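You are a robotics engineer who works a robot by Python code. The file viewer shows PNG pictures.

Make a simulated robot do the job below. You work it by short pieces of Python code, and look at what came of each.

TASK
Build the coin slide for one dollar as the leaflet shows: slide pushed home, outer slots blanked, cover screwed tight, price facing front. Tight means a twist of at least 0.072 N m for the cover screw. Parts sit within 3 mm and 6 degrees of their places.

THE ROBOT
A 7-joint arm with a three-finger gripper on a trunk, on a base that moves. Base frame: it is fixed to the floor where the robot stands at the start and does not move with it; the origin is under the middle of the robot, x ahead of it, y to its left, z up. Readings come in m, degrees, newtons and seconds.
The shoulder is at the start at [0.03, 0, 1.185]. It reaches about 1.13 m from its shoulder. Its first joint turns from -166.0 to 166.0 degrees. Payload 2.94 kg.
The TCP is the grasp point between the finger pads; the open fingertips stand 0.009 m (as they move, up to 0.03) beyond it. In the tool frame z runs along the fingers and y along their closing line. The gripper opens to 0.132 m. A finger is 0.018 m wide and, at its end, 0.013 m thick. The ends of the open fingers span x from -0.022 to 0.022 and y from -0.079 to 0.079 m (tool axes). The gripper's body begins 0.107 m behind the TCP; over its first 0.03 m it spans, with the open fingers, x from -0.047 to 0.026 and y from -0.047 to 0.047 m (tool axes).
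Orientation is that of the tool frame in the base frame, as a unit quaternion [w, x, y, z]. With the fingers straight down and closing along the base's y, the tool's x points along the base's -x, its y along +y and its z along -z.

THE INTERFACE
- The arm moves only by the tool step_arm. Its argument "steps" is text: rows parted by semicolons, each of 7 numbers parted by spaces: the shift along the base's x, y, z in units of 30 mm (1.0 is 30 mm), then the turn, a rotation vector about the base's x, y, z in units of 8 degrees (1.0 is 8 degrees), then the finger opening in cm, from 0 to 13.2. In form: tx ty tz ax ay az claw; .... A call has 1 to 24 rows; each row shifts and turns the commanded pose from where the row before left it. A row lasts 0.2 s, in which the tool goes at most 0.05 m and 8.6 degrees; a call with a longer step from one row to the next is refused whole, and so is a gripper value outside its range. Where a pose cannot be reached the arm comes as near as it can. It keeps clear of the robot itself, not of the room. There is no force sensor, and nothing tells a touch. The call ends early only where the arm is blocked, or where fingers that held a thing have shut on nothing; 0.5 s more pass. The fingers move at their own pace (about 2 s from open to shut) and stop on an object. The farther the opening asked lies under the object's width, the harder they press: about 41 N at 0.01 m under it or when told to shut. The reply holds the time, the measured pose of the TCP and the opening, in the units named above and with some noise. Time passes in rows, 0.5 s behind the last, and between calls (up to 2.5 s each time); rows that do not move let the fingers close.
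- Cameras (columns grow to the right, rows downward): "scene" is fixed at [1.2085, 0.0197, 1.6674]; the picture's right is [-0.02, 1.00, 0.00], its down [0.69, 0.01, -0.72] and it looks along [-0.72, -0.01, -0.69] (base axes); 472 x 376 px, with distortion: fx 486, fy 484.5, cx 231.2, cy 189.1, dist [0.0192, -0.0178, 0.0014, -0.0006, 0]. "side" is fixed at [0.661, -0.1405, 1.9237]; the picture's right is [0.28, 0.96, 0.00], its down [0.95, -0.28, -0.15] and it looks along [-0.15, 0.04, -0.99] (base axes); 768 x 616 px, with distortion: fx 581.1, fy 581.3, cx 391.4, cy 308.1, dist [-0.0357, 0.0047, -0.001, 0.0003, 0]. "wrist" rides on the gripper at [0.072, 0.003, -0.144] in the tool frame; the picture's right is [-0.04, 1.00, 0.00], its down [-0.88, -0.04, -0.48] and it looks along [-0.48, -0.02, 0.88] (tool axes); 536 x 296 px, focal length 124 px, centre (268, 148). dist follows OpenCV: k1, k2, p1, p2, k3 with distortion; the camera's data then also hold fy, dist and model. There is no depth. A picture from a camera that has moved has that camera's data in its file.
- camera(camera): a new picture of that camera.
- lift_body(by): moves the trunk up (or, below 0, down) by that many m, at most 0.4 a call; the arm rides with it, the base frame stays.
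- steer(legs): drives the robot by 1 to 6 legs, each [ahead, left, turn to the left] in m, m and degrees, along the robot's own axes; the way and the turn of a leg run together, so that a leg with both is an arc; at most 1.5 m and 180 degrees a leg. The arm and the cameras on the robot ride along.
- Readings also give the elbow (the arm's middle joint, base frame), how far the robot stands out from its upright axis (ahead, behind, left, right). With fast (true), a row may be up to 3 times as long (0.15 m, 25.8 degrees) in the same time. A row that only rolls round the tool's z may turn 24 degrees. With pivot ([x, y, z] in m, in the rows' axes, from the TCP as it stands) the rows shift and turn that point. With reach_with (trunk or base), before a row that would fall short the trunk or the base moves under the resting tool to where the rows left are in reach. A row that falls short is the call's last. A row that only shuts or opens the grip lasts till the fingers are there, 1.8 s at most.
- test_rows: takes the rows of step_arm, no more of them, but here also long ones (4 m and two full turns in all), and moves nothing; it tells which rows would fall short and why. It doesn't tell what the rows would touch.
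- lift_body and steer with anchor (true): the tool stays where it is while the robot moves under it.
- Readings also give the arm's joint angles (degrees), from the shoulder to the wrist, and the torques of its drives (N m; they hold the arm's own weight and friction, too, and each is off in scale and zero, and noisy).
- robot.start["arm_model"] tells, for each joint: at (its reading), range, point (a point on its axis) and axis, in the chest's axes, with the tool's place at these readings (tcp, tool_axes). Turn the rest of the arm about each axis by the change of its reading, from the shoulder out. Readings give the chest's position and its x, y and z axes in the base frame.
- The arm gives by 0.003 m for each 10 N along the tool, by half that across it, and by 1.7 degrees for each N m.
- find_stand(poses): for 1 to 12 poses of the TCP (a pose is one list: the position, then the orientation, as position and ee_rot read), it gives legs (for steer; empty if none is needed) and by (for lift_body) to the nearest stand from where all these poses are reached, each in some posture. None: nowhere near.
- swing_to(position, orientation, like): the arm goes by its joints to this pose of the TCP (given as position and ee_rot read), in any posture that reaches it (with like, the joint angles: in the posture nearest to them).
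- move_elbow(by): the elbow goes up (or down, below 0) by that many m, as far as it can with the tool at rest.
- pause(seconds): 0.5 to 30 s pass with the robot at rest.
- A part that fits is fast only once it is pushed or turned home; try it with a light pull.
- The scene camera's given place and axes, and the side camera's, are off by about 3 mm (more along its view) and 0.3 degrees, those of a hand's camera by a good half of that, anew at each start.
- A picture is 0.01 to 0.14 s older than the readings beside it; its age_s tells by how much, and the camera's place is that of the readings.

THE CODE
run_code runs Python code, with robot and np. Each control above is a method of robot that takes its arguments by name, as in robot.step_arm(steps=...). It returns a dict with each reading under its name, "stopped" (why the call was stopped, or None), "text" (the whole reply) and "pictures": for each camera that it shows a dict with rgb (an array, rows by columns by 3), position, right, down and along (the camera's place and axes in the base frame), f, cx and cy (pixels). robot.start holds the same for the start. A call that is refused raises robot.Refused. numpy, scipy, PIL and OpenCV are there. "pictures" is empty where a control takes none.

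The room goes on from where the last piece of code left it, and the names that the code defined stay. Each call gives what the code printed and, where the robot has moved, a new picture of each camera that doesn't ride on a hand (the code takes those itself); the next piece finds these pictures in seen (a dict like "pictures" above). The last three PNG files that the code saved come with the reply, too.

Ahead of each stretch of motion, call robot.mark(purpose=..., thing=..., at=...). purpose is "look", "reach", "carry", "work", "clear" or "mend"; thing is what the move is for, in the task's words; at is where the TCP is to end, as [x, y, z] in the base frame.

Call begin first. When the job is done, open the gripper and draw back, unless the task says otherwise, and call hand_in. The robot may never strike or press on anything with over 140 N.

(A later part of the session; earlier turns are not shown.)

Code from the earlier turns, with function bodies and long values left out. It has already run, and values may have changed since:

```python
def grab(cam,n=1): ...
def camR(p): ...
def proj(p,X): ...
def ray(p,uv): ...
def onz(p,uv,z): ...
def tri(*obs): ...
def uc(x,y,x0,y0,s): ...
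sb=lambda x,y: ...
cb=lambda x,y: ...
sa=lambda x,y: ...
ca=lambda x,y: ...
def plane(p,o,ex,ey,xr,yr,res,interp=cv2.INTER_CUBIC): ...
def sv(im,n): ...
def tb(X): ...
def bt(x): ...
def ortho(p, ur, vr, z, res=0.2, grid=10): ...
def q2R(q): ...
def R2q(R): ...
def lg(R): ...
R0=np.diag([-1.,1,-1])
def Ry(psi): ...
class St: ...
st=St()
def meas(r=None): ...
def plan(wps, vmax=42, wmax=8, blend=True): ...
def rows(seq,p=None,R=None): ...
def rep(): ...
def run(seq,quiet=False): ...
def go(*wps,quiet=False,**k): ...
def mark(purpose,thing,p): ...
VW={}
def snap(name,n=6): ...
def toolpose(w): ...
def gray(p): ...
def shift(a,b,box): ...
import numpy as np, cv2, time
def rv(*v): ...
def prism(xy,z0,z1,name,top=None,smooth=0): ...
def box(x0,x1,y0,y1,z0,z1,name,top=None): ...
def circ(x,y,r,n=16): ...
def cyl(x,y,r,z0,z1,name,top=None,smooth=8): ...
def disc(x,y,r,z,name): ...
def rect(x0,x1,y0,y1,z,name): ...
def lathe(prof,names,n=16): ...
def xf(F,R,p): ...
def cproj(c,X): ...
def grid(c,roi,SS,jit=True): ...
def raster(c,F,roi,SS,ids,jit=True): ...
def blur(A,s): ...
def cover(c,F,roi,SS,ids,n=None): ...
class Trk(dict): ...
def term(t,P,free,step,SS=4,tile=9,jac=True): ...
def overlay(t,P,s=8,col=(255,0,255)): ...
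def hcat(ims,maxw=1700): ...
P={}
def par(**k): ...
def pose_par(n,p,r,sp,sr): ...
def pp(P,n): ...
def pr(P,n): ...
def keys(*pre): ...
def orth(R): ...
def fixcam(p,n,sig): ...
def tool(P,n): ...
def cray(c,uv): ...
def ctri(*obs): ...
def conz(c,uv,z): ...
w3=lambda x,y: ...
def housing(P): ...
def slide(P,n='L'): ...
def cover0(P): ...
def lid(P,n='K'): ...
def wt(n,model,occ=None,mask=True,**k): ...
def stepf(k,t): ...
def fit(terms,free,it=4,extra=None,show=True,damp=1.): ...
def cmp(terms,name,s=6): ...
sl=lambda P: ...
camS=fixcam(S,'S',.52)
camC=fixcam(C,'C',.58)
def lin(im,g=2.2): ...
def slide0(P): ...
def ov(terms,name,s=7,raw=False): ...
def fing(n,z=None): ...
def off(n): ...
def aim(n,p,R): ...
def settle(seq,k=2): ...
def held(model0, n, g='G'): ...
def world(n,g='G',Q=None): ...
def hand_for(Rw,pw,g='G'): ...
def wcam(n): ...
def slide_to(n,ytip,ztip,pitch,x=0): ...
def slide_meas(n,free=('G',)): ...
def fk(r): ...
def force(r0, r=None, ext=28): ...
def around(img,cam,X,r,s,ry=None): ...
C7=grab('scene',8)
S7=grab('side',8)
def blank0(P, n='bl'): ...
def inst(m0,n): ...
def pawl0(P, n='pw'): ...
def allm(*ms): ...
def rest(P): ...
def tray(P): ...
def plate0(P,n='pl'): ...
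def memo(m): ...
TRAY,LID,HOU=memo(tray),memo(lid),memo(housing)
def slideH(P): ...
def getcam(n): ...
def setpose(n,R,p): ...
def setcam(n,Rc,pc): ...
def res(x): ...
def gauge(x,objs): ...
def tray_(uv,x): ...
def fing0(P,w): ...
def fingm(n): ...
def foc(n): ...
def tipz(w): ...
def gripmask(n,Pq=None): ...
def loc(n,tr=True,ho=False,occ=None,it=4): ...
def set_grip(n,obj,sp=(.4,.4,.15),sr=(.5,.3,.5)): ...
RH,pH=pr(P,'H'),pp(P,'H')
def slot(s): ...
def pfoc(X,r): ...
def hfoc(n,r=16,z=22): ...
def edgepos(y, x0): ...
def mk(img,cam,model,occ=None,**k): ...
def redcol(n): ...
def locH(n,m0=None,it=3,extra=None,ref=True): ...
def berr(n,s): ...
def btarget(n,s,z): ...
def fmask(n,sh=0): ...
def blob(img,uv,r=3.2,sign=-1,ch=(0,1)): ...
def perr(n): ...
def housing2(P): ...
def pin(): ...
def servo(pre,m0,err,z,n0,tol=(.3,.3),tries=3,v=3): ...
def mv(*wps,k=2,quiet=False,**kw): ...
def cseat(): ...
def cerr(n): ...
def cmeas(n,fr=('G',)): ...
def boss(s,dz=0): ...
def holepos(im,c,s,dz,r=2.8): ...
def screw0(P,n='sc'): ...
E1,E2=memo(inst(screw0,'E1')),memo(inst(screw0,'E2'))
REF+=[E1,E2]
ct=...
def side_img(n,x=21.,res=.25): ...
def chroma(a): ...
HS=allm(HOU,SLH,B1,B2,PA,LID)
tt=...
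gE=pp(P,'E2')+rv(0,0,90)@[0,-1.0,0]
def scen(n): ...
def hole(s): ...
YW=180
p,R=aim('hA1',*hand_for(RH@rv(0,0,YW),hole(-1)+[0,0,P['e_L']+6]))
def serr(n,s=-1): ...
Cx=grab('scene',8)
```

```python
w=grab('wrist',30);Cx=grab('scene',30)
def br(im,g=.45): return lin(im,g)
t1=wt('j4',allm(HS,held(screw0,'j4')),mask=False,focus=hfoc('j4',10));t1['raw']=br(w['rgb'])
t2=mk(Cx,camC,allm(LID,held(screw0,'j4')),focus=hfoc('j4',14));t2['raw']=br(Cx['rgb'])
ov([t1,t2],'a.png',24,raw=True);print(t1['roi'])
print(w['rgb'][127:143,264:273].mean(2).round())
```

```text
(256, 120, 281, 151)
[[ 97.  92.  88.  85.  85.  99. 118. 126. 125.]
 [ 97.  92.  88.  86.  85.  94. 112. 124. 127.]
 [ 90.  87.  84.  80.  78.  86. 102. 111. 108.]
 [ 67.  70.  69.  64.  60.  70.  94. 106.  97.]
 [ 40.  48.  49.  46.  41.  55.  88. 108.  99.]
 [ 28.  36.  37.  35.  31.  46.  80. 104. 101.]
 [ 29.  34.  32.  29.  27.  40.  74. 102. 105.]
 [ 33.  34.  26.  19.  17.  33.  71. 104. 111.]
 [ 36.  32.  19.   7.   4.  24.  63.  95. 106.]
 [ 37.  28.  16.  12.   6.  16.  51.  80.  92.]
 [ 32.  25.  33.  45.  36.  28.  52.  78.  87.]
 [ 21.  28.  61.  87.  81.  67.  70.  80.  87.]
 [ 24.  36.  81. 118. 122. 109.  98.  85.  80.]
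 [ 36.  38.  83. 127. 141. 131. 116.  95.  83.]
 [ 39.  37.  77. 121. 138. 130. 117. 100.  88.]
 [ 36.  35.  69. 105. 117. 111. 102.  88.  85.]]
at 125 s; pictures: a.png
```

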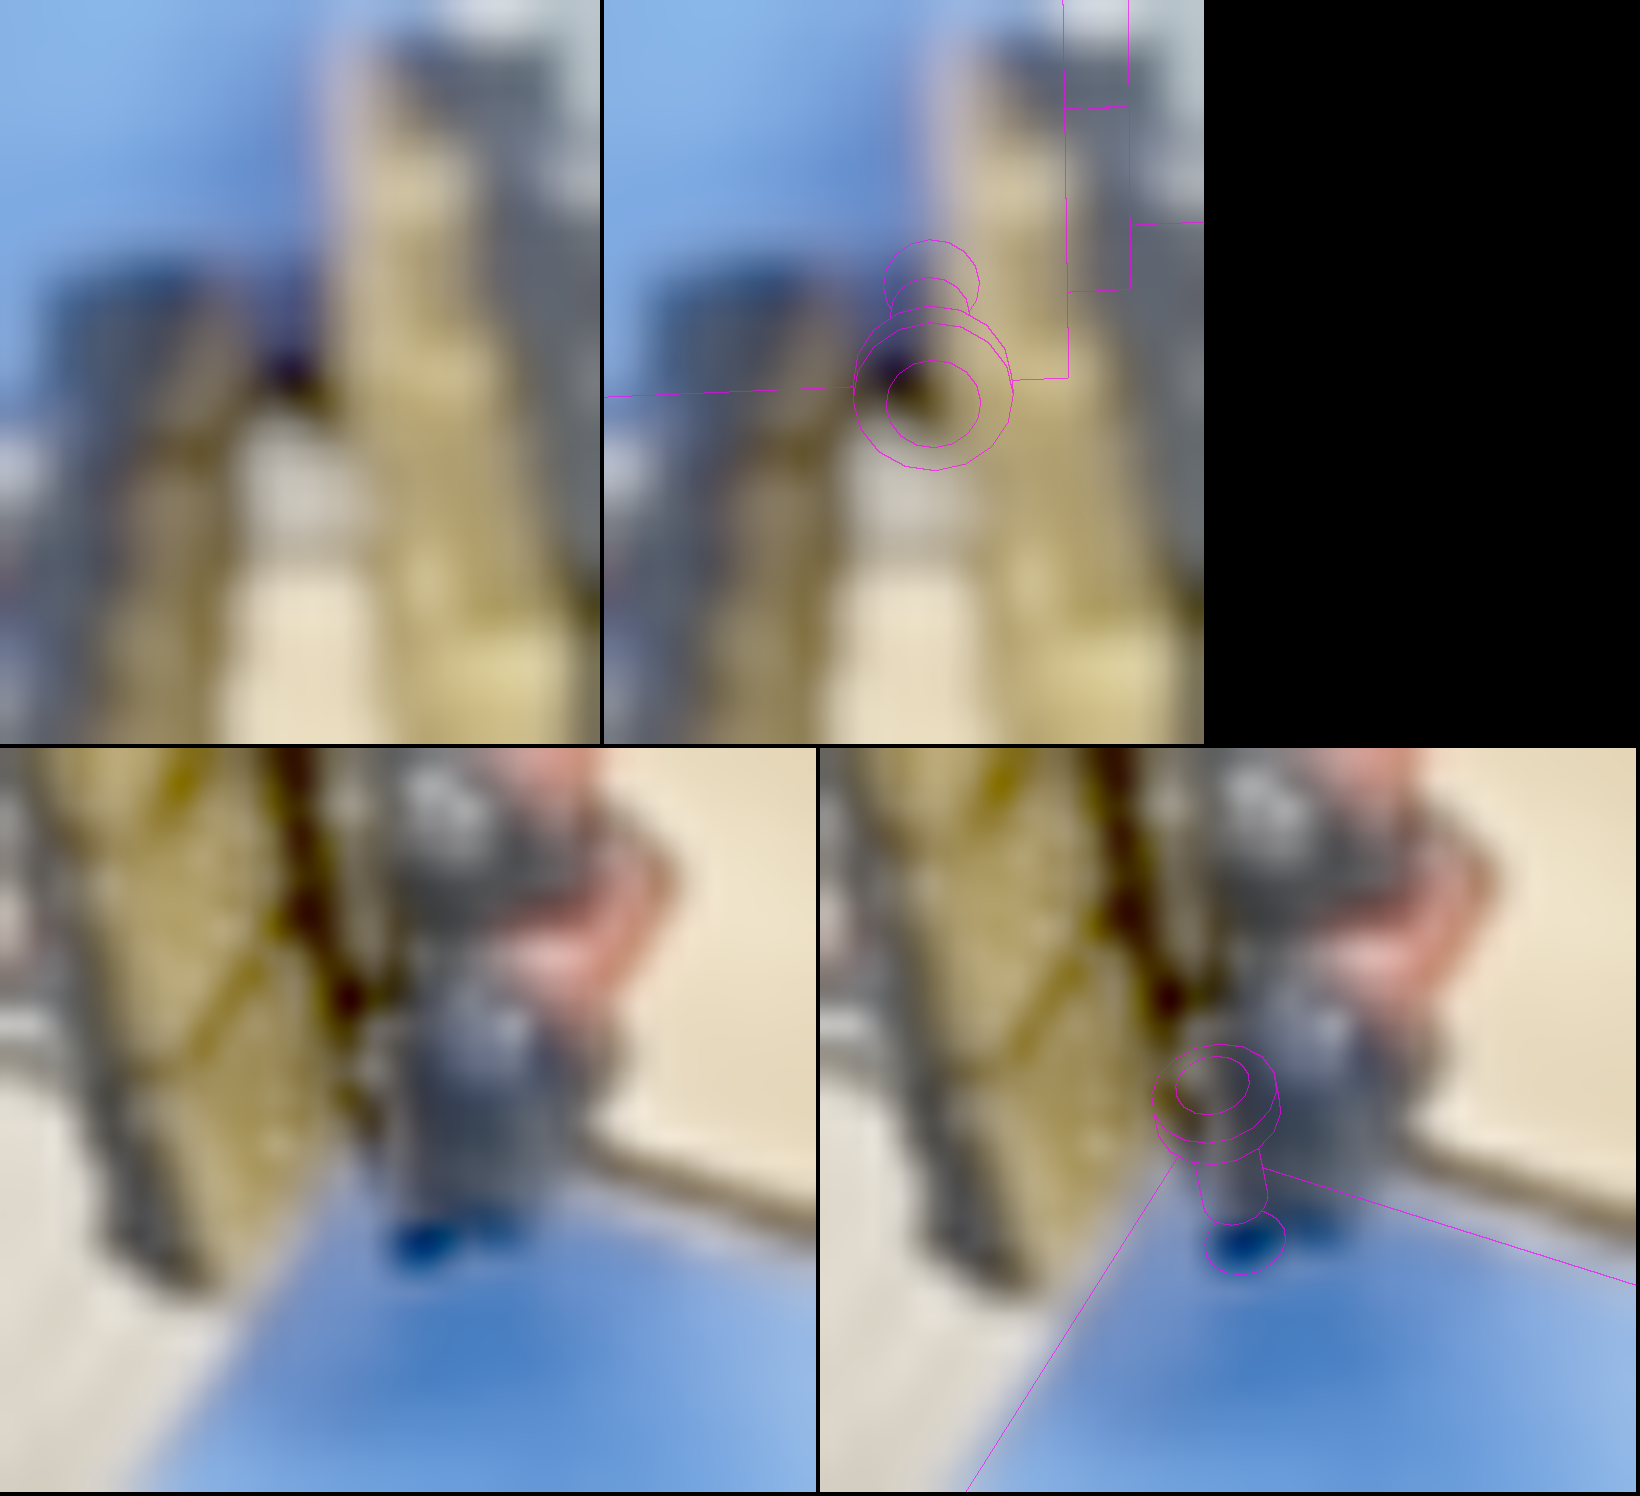

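```python
def roll(deg,o=None,dz=0,step=22):
    n=int(np.ceil(abs(deg)/step));o=st.o if o is None else o
    return [(st.p+[0,0,dz*(i+1)/n],st.R@rv(0,0,-deg*(i+1)/n),o) for i in range(n)]
mark('look','cover screw',st.p)
run(settle(roll(-143.5,step=15),3));locH('j5',screw0);serr('j5')
w=grab('wrist',20);Cx=grab('scene',20)
t1=wt('j5',allm(HS,held(screw0,'j5')),mask=False,focus=hfoc('j5',10));t1['raw']=br(w['rgb'],.8)
t2=mk(Cx,camC,allm(LID,held(screw0,'j5')),focus=hfoc('j5',14));t2['raw']=br(Cx['rgb'],.7)
ov([t1,t2],'a.png',24,raw=True)
```

```text
t 128.1 cmd [663.18  67.63 965.48] meas-cmd [-0.26  3.97 -1.18] rot [0.22 0.05 0.14] w 5.7 stop None tq [-1.11, -28.8, -23.71, -11.99, -0.19, -0.52, -0.4]
rms [9.5, 6.2] last step 0.13 1s
screw tip [-1.47  3.71  6.57] tilt [ 0.02 -0.04] off [ 0.46  4.14 -1.52] tcp over cover 39.97 w 5.7
at 128 s; pictures: scene, side, a.png
```

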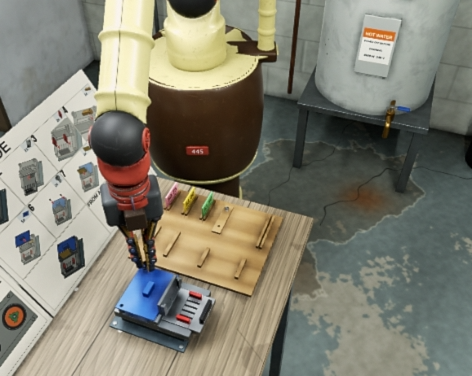

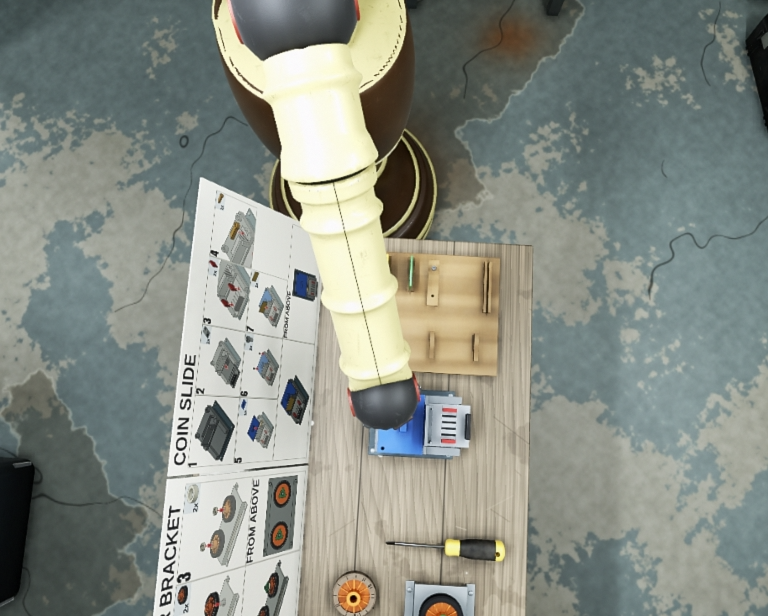

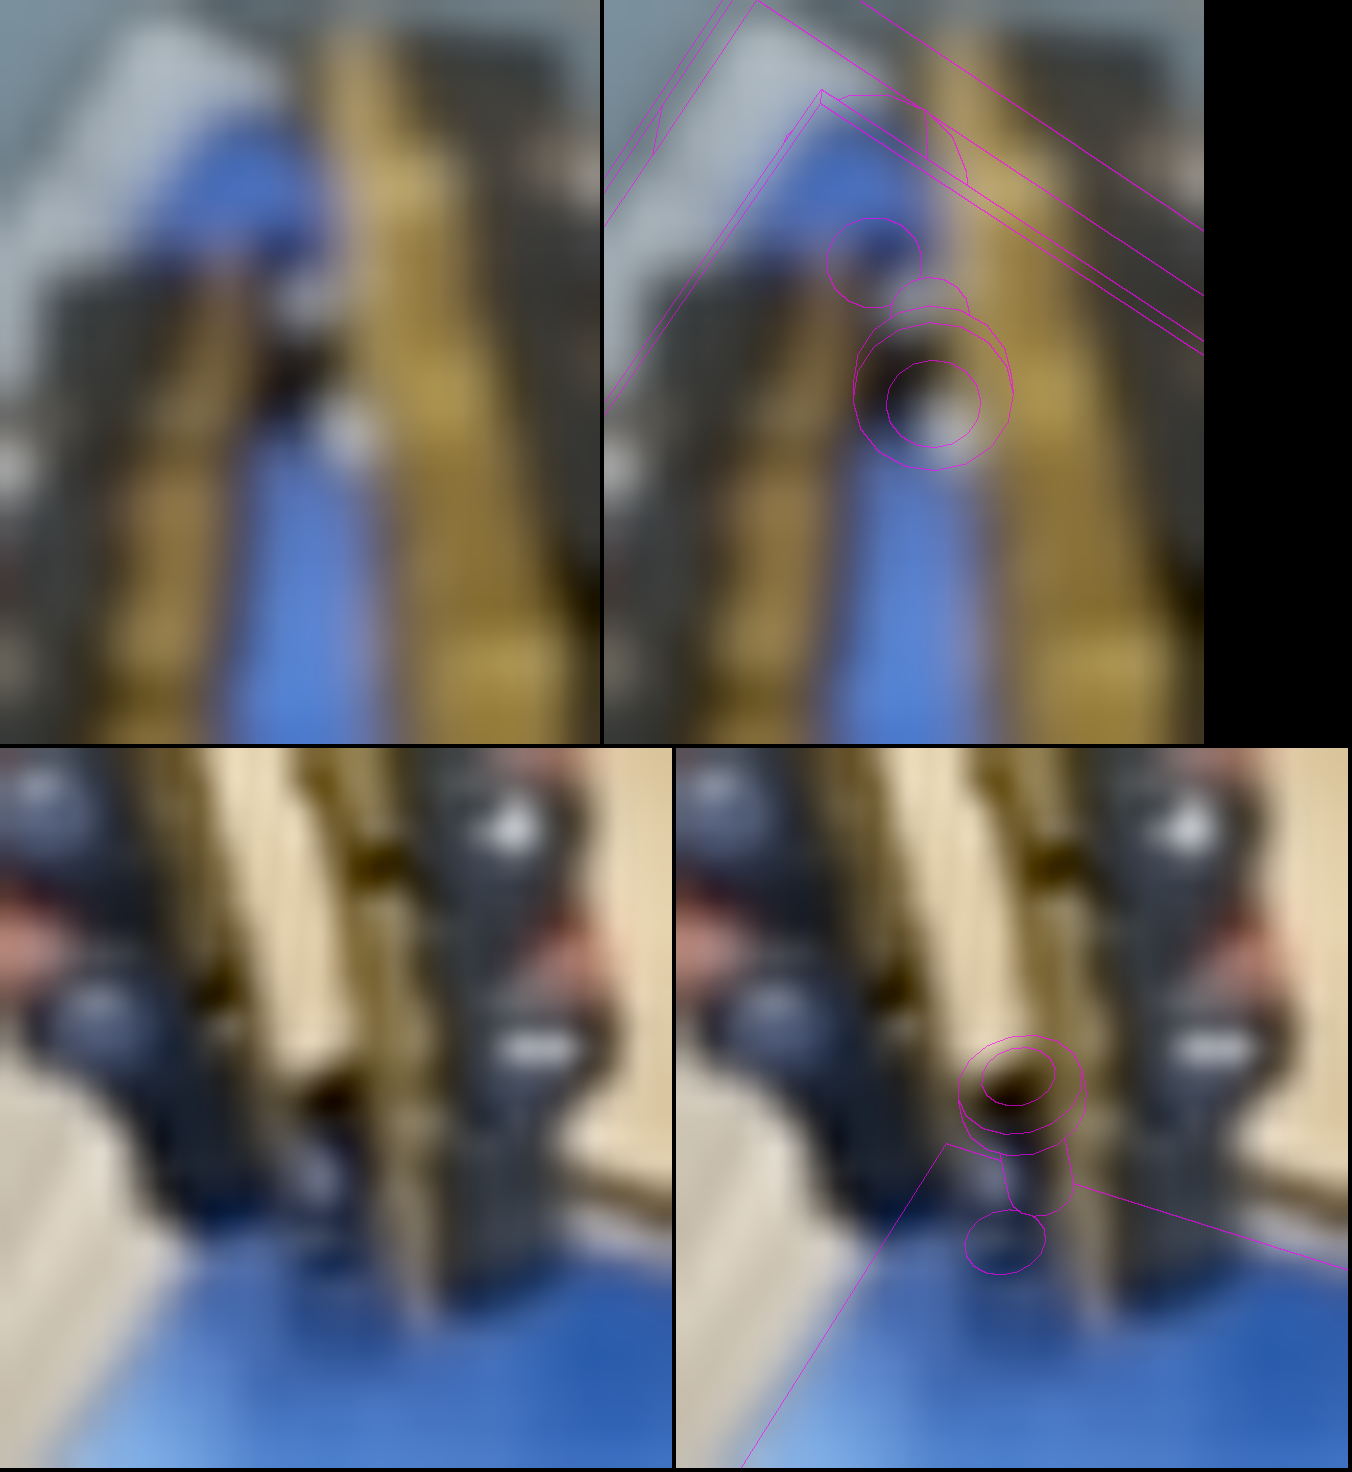

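```python
mark('look','cover screw',st.p+[1.5,-1,21])
mv((st.p+[1.5,-1,21],None,None,8),k=2);locH('j6',screw0);serr('j6')
w=grab('wrist',20);Cx=grab('scene',20);Cj6=Cx;VW['j6']['rgb']=w['rgb']
t1=wt('j6',allm(HS,held(screw0,'j6')),mask=False,focus=hfoc('j6',10));t1['raw']=br(w['rgb'],1)
t2=mk(Cx,camC,allm(LID,held(screw0,'j6')),focus=hfoc('j6',14));t2['raw']=br(Cx['rgb'],1.2)
ov([t1,t2],'a.png',24,raw=True)
```

```text
t 129.2 cmd [664.68  66.63 986.48] meas-cmd [ 5.22  3.48 -1.78] rot [0.22 0.05 0.25] w 5.7 stop None tq [-1.11, -28.33, -23.48, -11.42, -0.38, -0.57, -0.21]
rms [8.9, 5.7] last step 0.47 1s
screw tip [ 2.07  1.85 27.38] tilt [ 0.07 -0.08] off [ 2.51  3.25 -1.72] tcp over cover 60.78 w 5.7
at 129 s; pictures: scene, side, a.png
```

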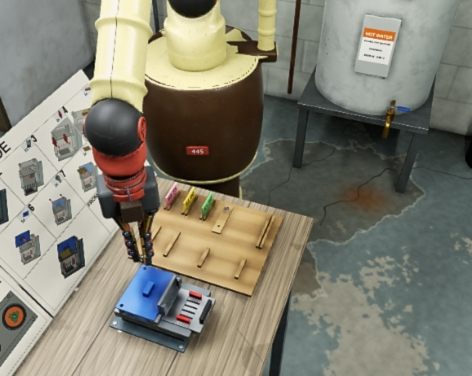

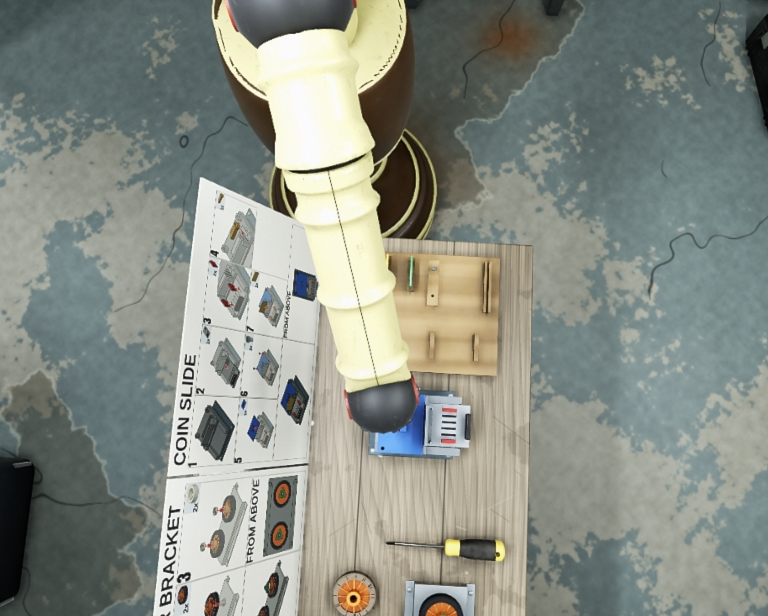

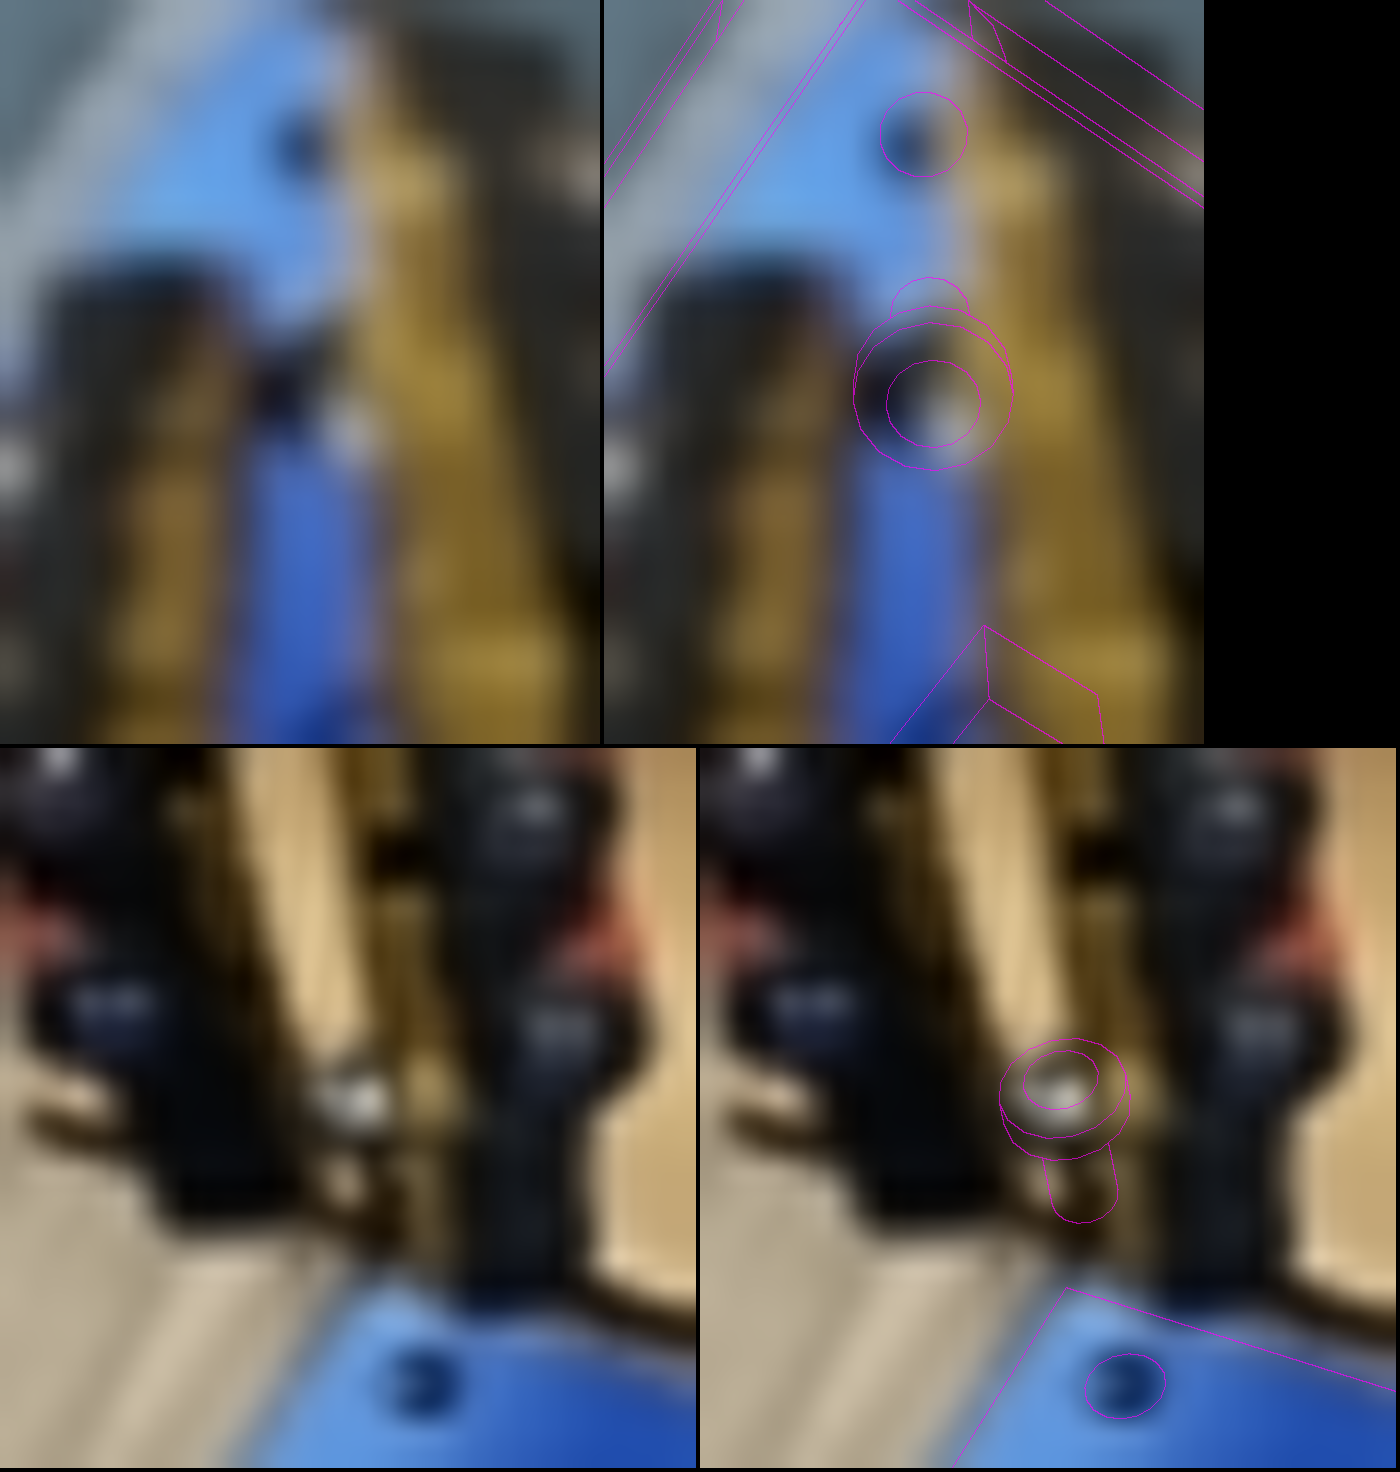

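```python
par(G_y=(1.7,.3))
def starget(n,s,z):
    Rw,pw=world(n);e=pw+Rw@[0,0,-P['e_L']]-hole(s);return VW[n]['cp']-e+[0,0,z]
p=starget('j5',-1,2.0)
mark('carry','cover screw',p-[0,0,8])
mv((p+[0,0,5],None,None,8),(p,None,None,2.5),k=2,blend=False);locH('j7',screw0,it=4);e=serr('j7');n='j7'
if np.hypot(*e[:2])>.5:
    mv((st.p-[.7*e[0],.7*e[1],e[2]-1.2],None,None,1),k=2);n='j8';locH(n,screw0,it=4);e=serr(n)
def look(n,s=20):
    Cx=grab('scene',8);t1=wt(n,allm(HS,held(screw0,n)),mask=False,focus=hfoc(n,10));t2=mk(Cx,camC,allm(LID,held(screw0,n)),focus=hfoc(n,14))
    for t in(t1,t2):t['raw']=br(t['raw'],.8)
    ov([t1,t2],'a.png',s,raw=True)
look(n)
```

```text
t 130.8 cmd [665.07  63.35 960.92] meas-cmd [ 1.68  4.28 -2.92] rot [0.22 0.05 0.25] w 5.7 stop None tq [-2.01, -29.54, -23.15, -11.09, -0.39, -0.51, -0.3]
rms [8.8, 6.1] last step 0.11 2s
screw tip [ 0.8  -0.24  1.89] tilt [ 0.09 -0.05] off [ 1.31  3.9  -1.63] tcp over cover 35.29 w 5.7
t 131.7 cmd [664.5   63.52 960.22] meas-cmd [ 1.7   4.77 -1.02] rot [ 0.12 -0.    0.25] w 5.7 stop None tq [-0.81, -29.25, -22.67, -10.69, -0.33, -0.4, -0.29]
rms [10.1, 6.4] last step 0.09 2s
screw tip [0.17 0.18 1.38] tilt [-0.    0.06] off [ 1.18  4.22 -1.45] tcp over cover 34.78 w 5.7
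at 132 s; pictures: scene, side, a.png
```

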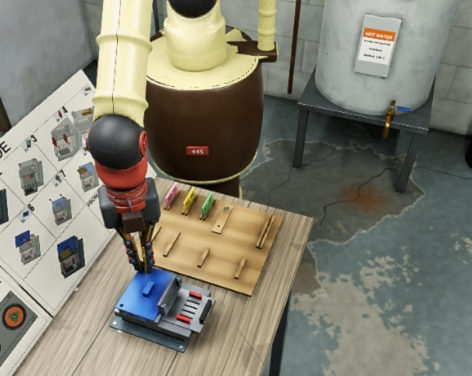

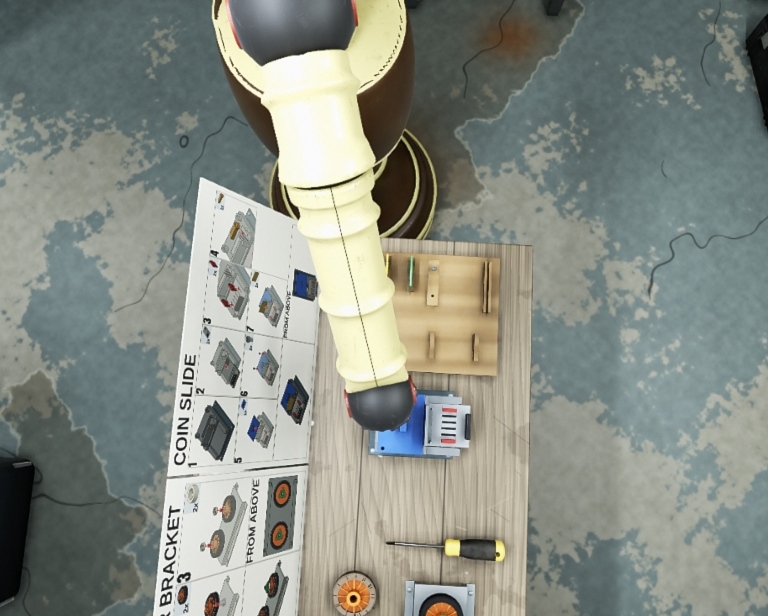

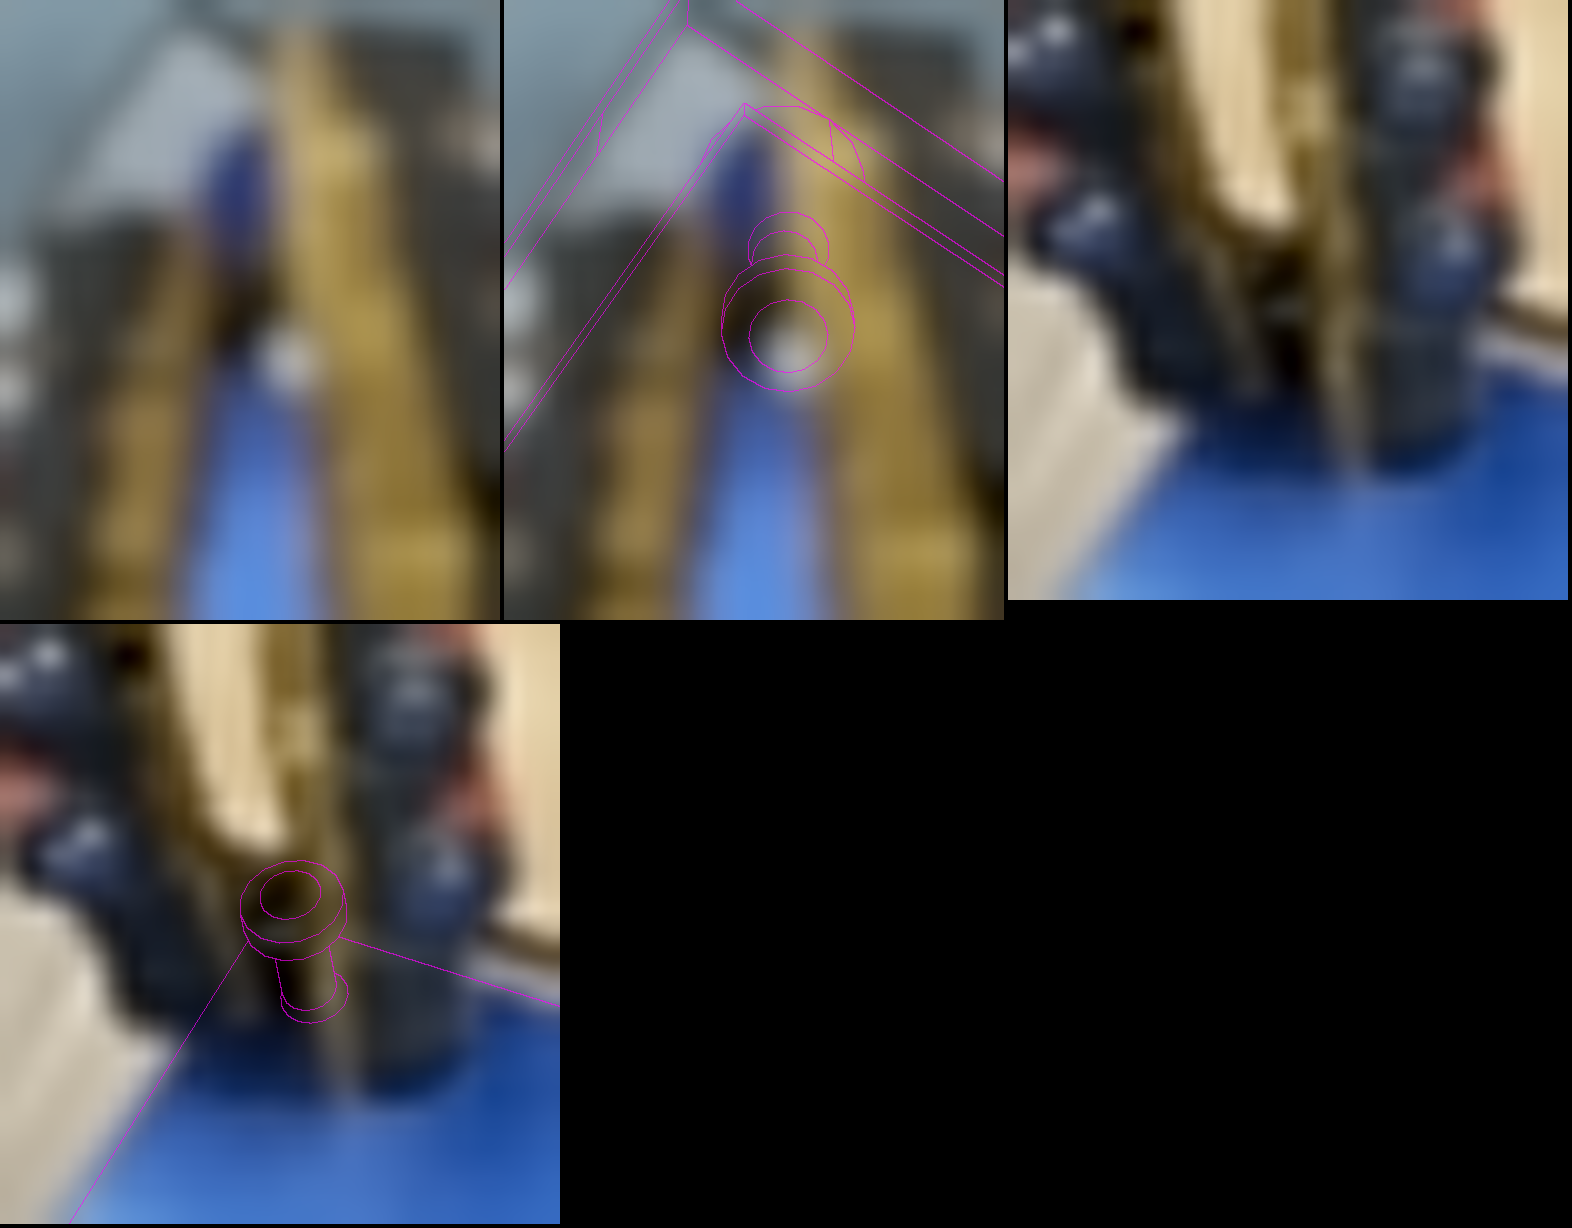

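```python
r0=VW['j8']['r'];z0=off('j8')[0][2]
for i,dz in enumerate((3.2,2.5,2.0)):
    mv((st.p-[0,0,dz],None,None,1.1),k=1,quiet=True);n='k%d'%i;locH(n,screw0,it=4);e=serr(n);print(force(r0),st.r['joint torques'])
    if off(n)[0][2]-z0>1.0: break
look(n)
```

```text
rms [10.2, 6.3] last step 0.04 2s
screw tip [-0.25 -0.53 -2.13] tilt [0.08 0.  ] off [ 0.81  3.48 -1.76] tcp over cover 31.27 w 5.7
[-0.1 -0.5 -1.2] [-0.51, -28.76, -24.55, -11.05, -0.19, -0.46, -0.39]
rms [9.0, 6.1] last step 0.04 2s
screw tip [-0.47 -0.23 -3.98] tilt [-0.02 -0.05] off [ 0.53  3.74 -1.12] tcp over cover 29.42 w 5.7
[-0.3  1.7 -0.4] [0.64, -28.54, -23.28, -11.18, -0.67, -0.34, -0.35]
rms [9.2, 6.1] last step 0.09 2s
screw tip [-0.45  0.16 -5.87] tilt [ 0.06 -0.17] off [ 0.6   4.06 -1.01] tcp over cover 27.53 w 6.1000000000000005
[0.3 1.6 0.6] [0.34, -27.59, -22.71, -10.43, -0.63, -0.17, -0.3]
at 135 s; pictures: scene, side, a.png
```

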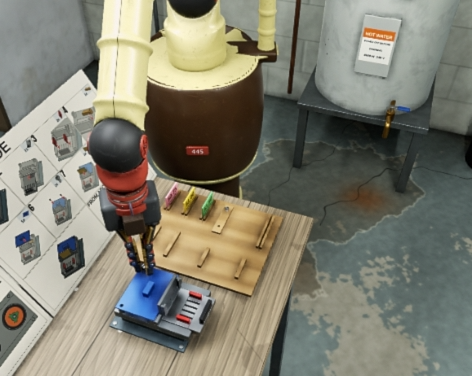

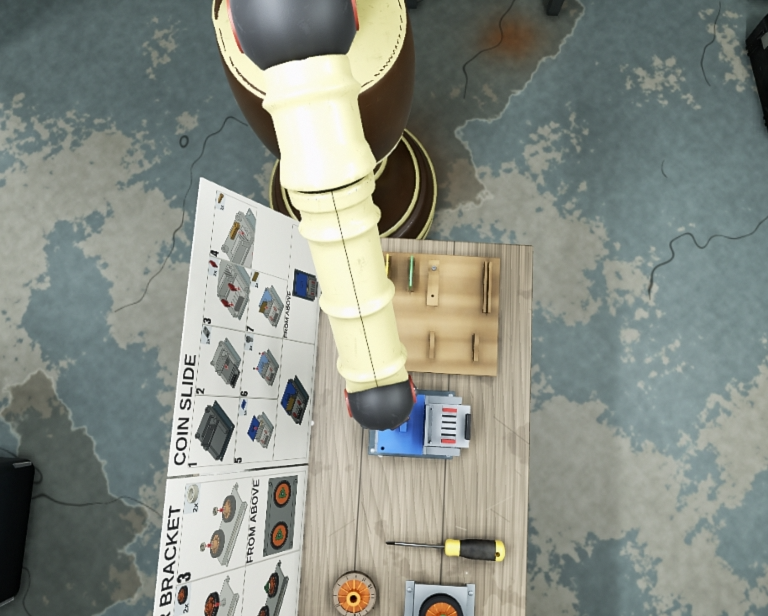

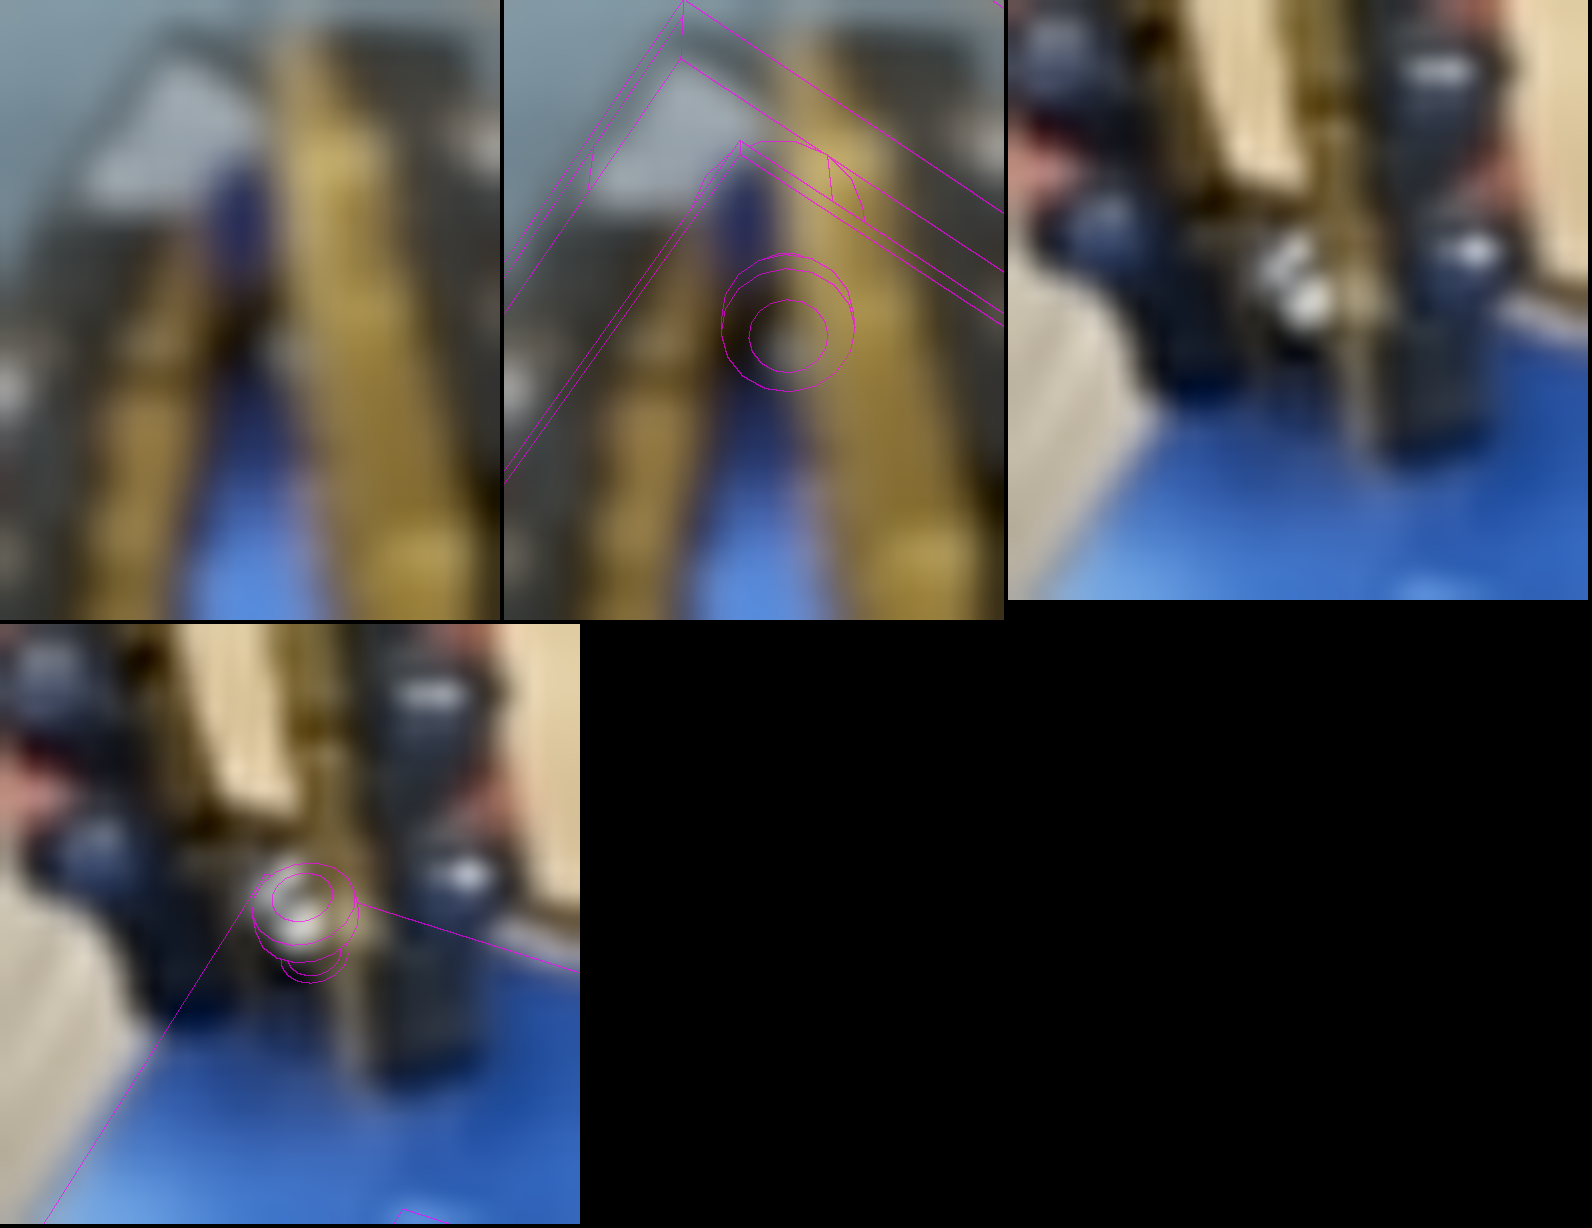

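```python
mv((st.p+[.1,.5,-2],None,None,1.1),k=1,quiet=True);n='k3';locH(n,screw0,it=4);e=serr(n);print(force(r0),st.r['joint torques'])
look(n)
```

```text
rms [9.0, 5.9] last step 0.12 2s
screw tip [-0.36  0.04 -5.94] tilt [ 0.13 -0.17] off [0.63 3.45 0.92] tcp over cover 27.46 w 5.6
[-3.8  1.7  5.2] [0.76, -25.48, -21.91, -11.23, -0.92, -1.32, -0.5]
at 135 s; pictures: scene, side, a.png
```

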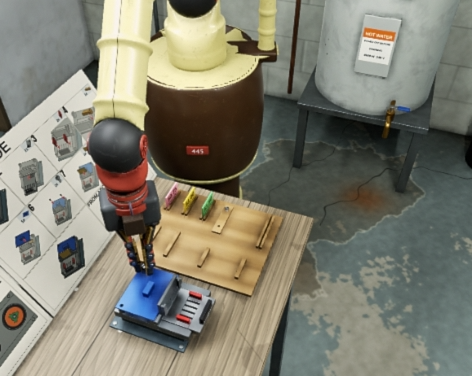

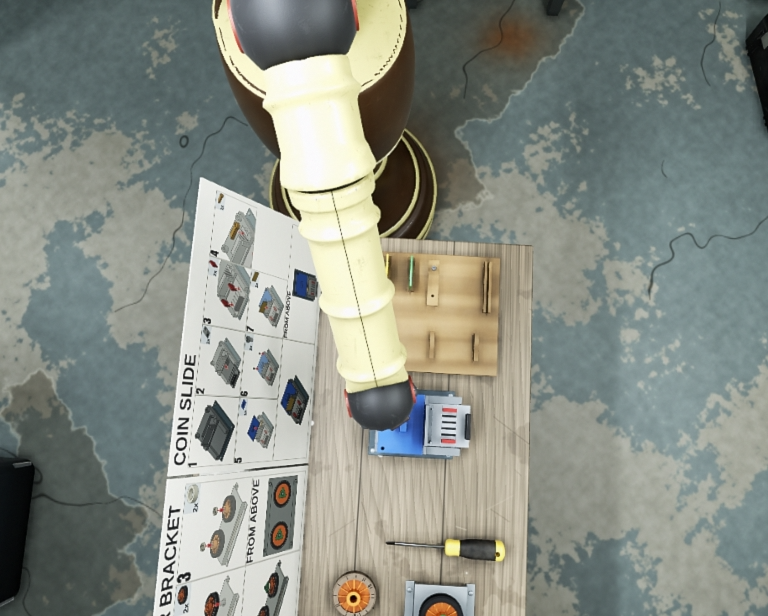

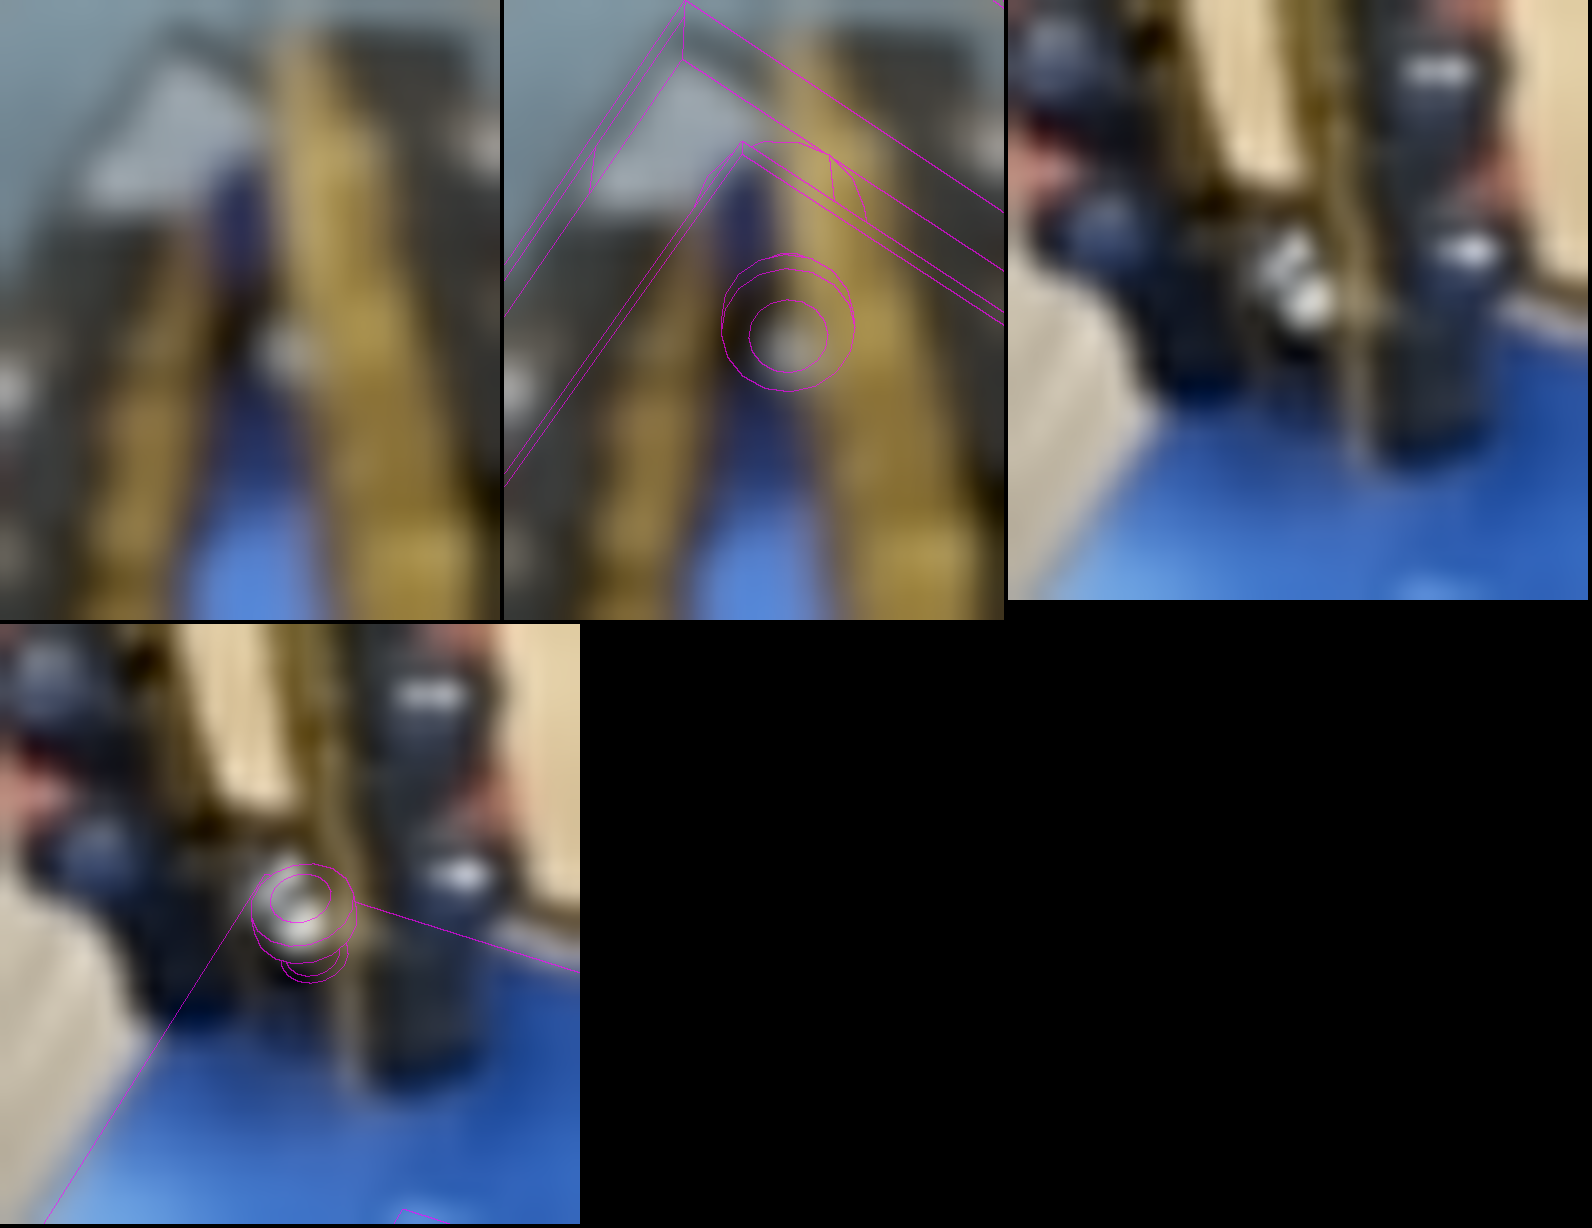

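```python
def yaw(R=None): R=(st.R if R is None else R)@R0;return np.degrees(np.arctan2(R[1,0],R[0,0]))
ECC=np.array([-.25,2.3,0])
def orbit(deg,dz=0,dxy=(0,0),step=8.3,o=None):
    n=int(np.ceil(abs(deg)/step));o=st.o if o is None else o;ax=st.p+st.R@R0@ECC;seq=[]
    for i in range(n):
        a=(i+1)/n;R=st.R@rv(0,0,-deg*a);seq.append((ax+np.r_[np.array(dxy)*min(1,3*a),dz*a]-R@R0@ECC,R,o))
    return seq
mark('work','cover screw',st.p+[0,0,-3])
for i in range(2):
    run(settle(orbit(-91,dz=.2-.4*i,dxy=(-.4*(i==0),0)),1),quiet=True);n='l%d'%i;locH(n,screw0,it=4);e=serr(n);print('yaw %.0f'%yaw(),force(r0),st.r['joint torques'],lg(off(n)[1]),st.r['joint angles'][6])
look(n)
```

```text
rms [19.4, 13.5] last step 0.27 3s
screw tip [ 0.85  1.04 -6.84] tilt [-0.21 -0.05] off [ 2.96  4.71 -0.18] tcp over cover 26.55 w 4.8999999999999995
yaw -55 [-1.5  1.8  4.5] [-0.27, -25.36, -21.36, -10.1, -0.87, -0.67, -0.37] [ 0.1668 -0.2154  0.2256] 69.7
rms [11.1, 9.9] last step 0.10 3s
screw tip [-0.27  0.34 -7.25] tilt [0.03 0.01] off [ 2.15  3.15 -0.38] tcp over cover 26.15 w 4.3
yaw -146 [ 0.2 -1.2  3.3] [-2.56, -25.94, -21.31, -10.25, -0.16, -0.42, -0.57] [0.1083 0.0278 0.5724] 161.4
at 140 s; pictures: scene, side, a.png
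```

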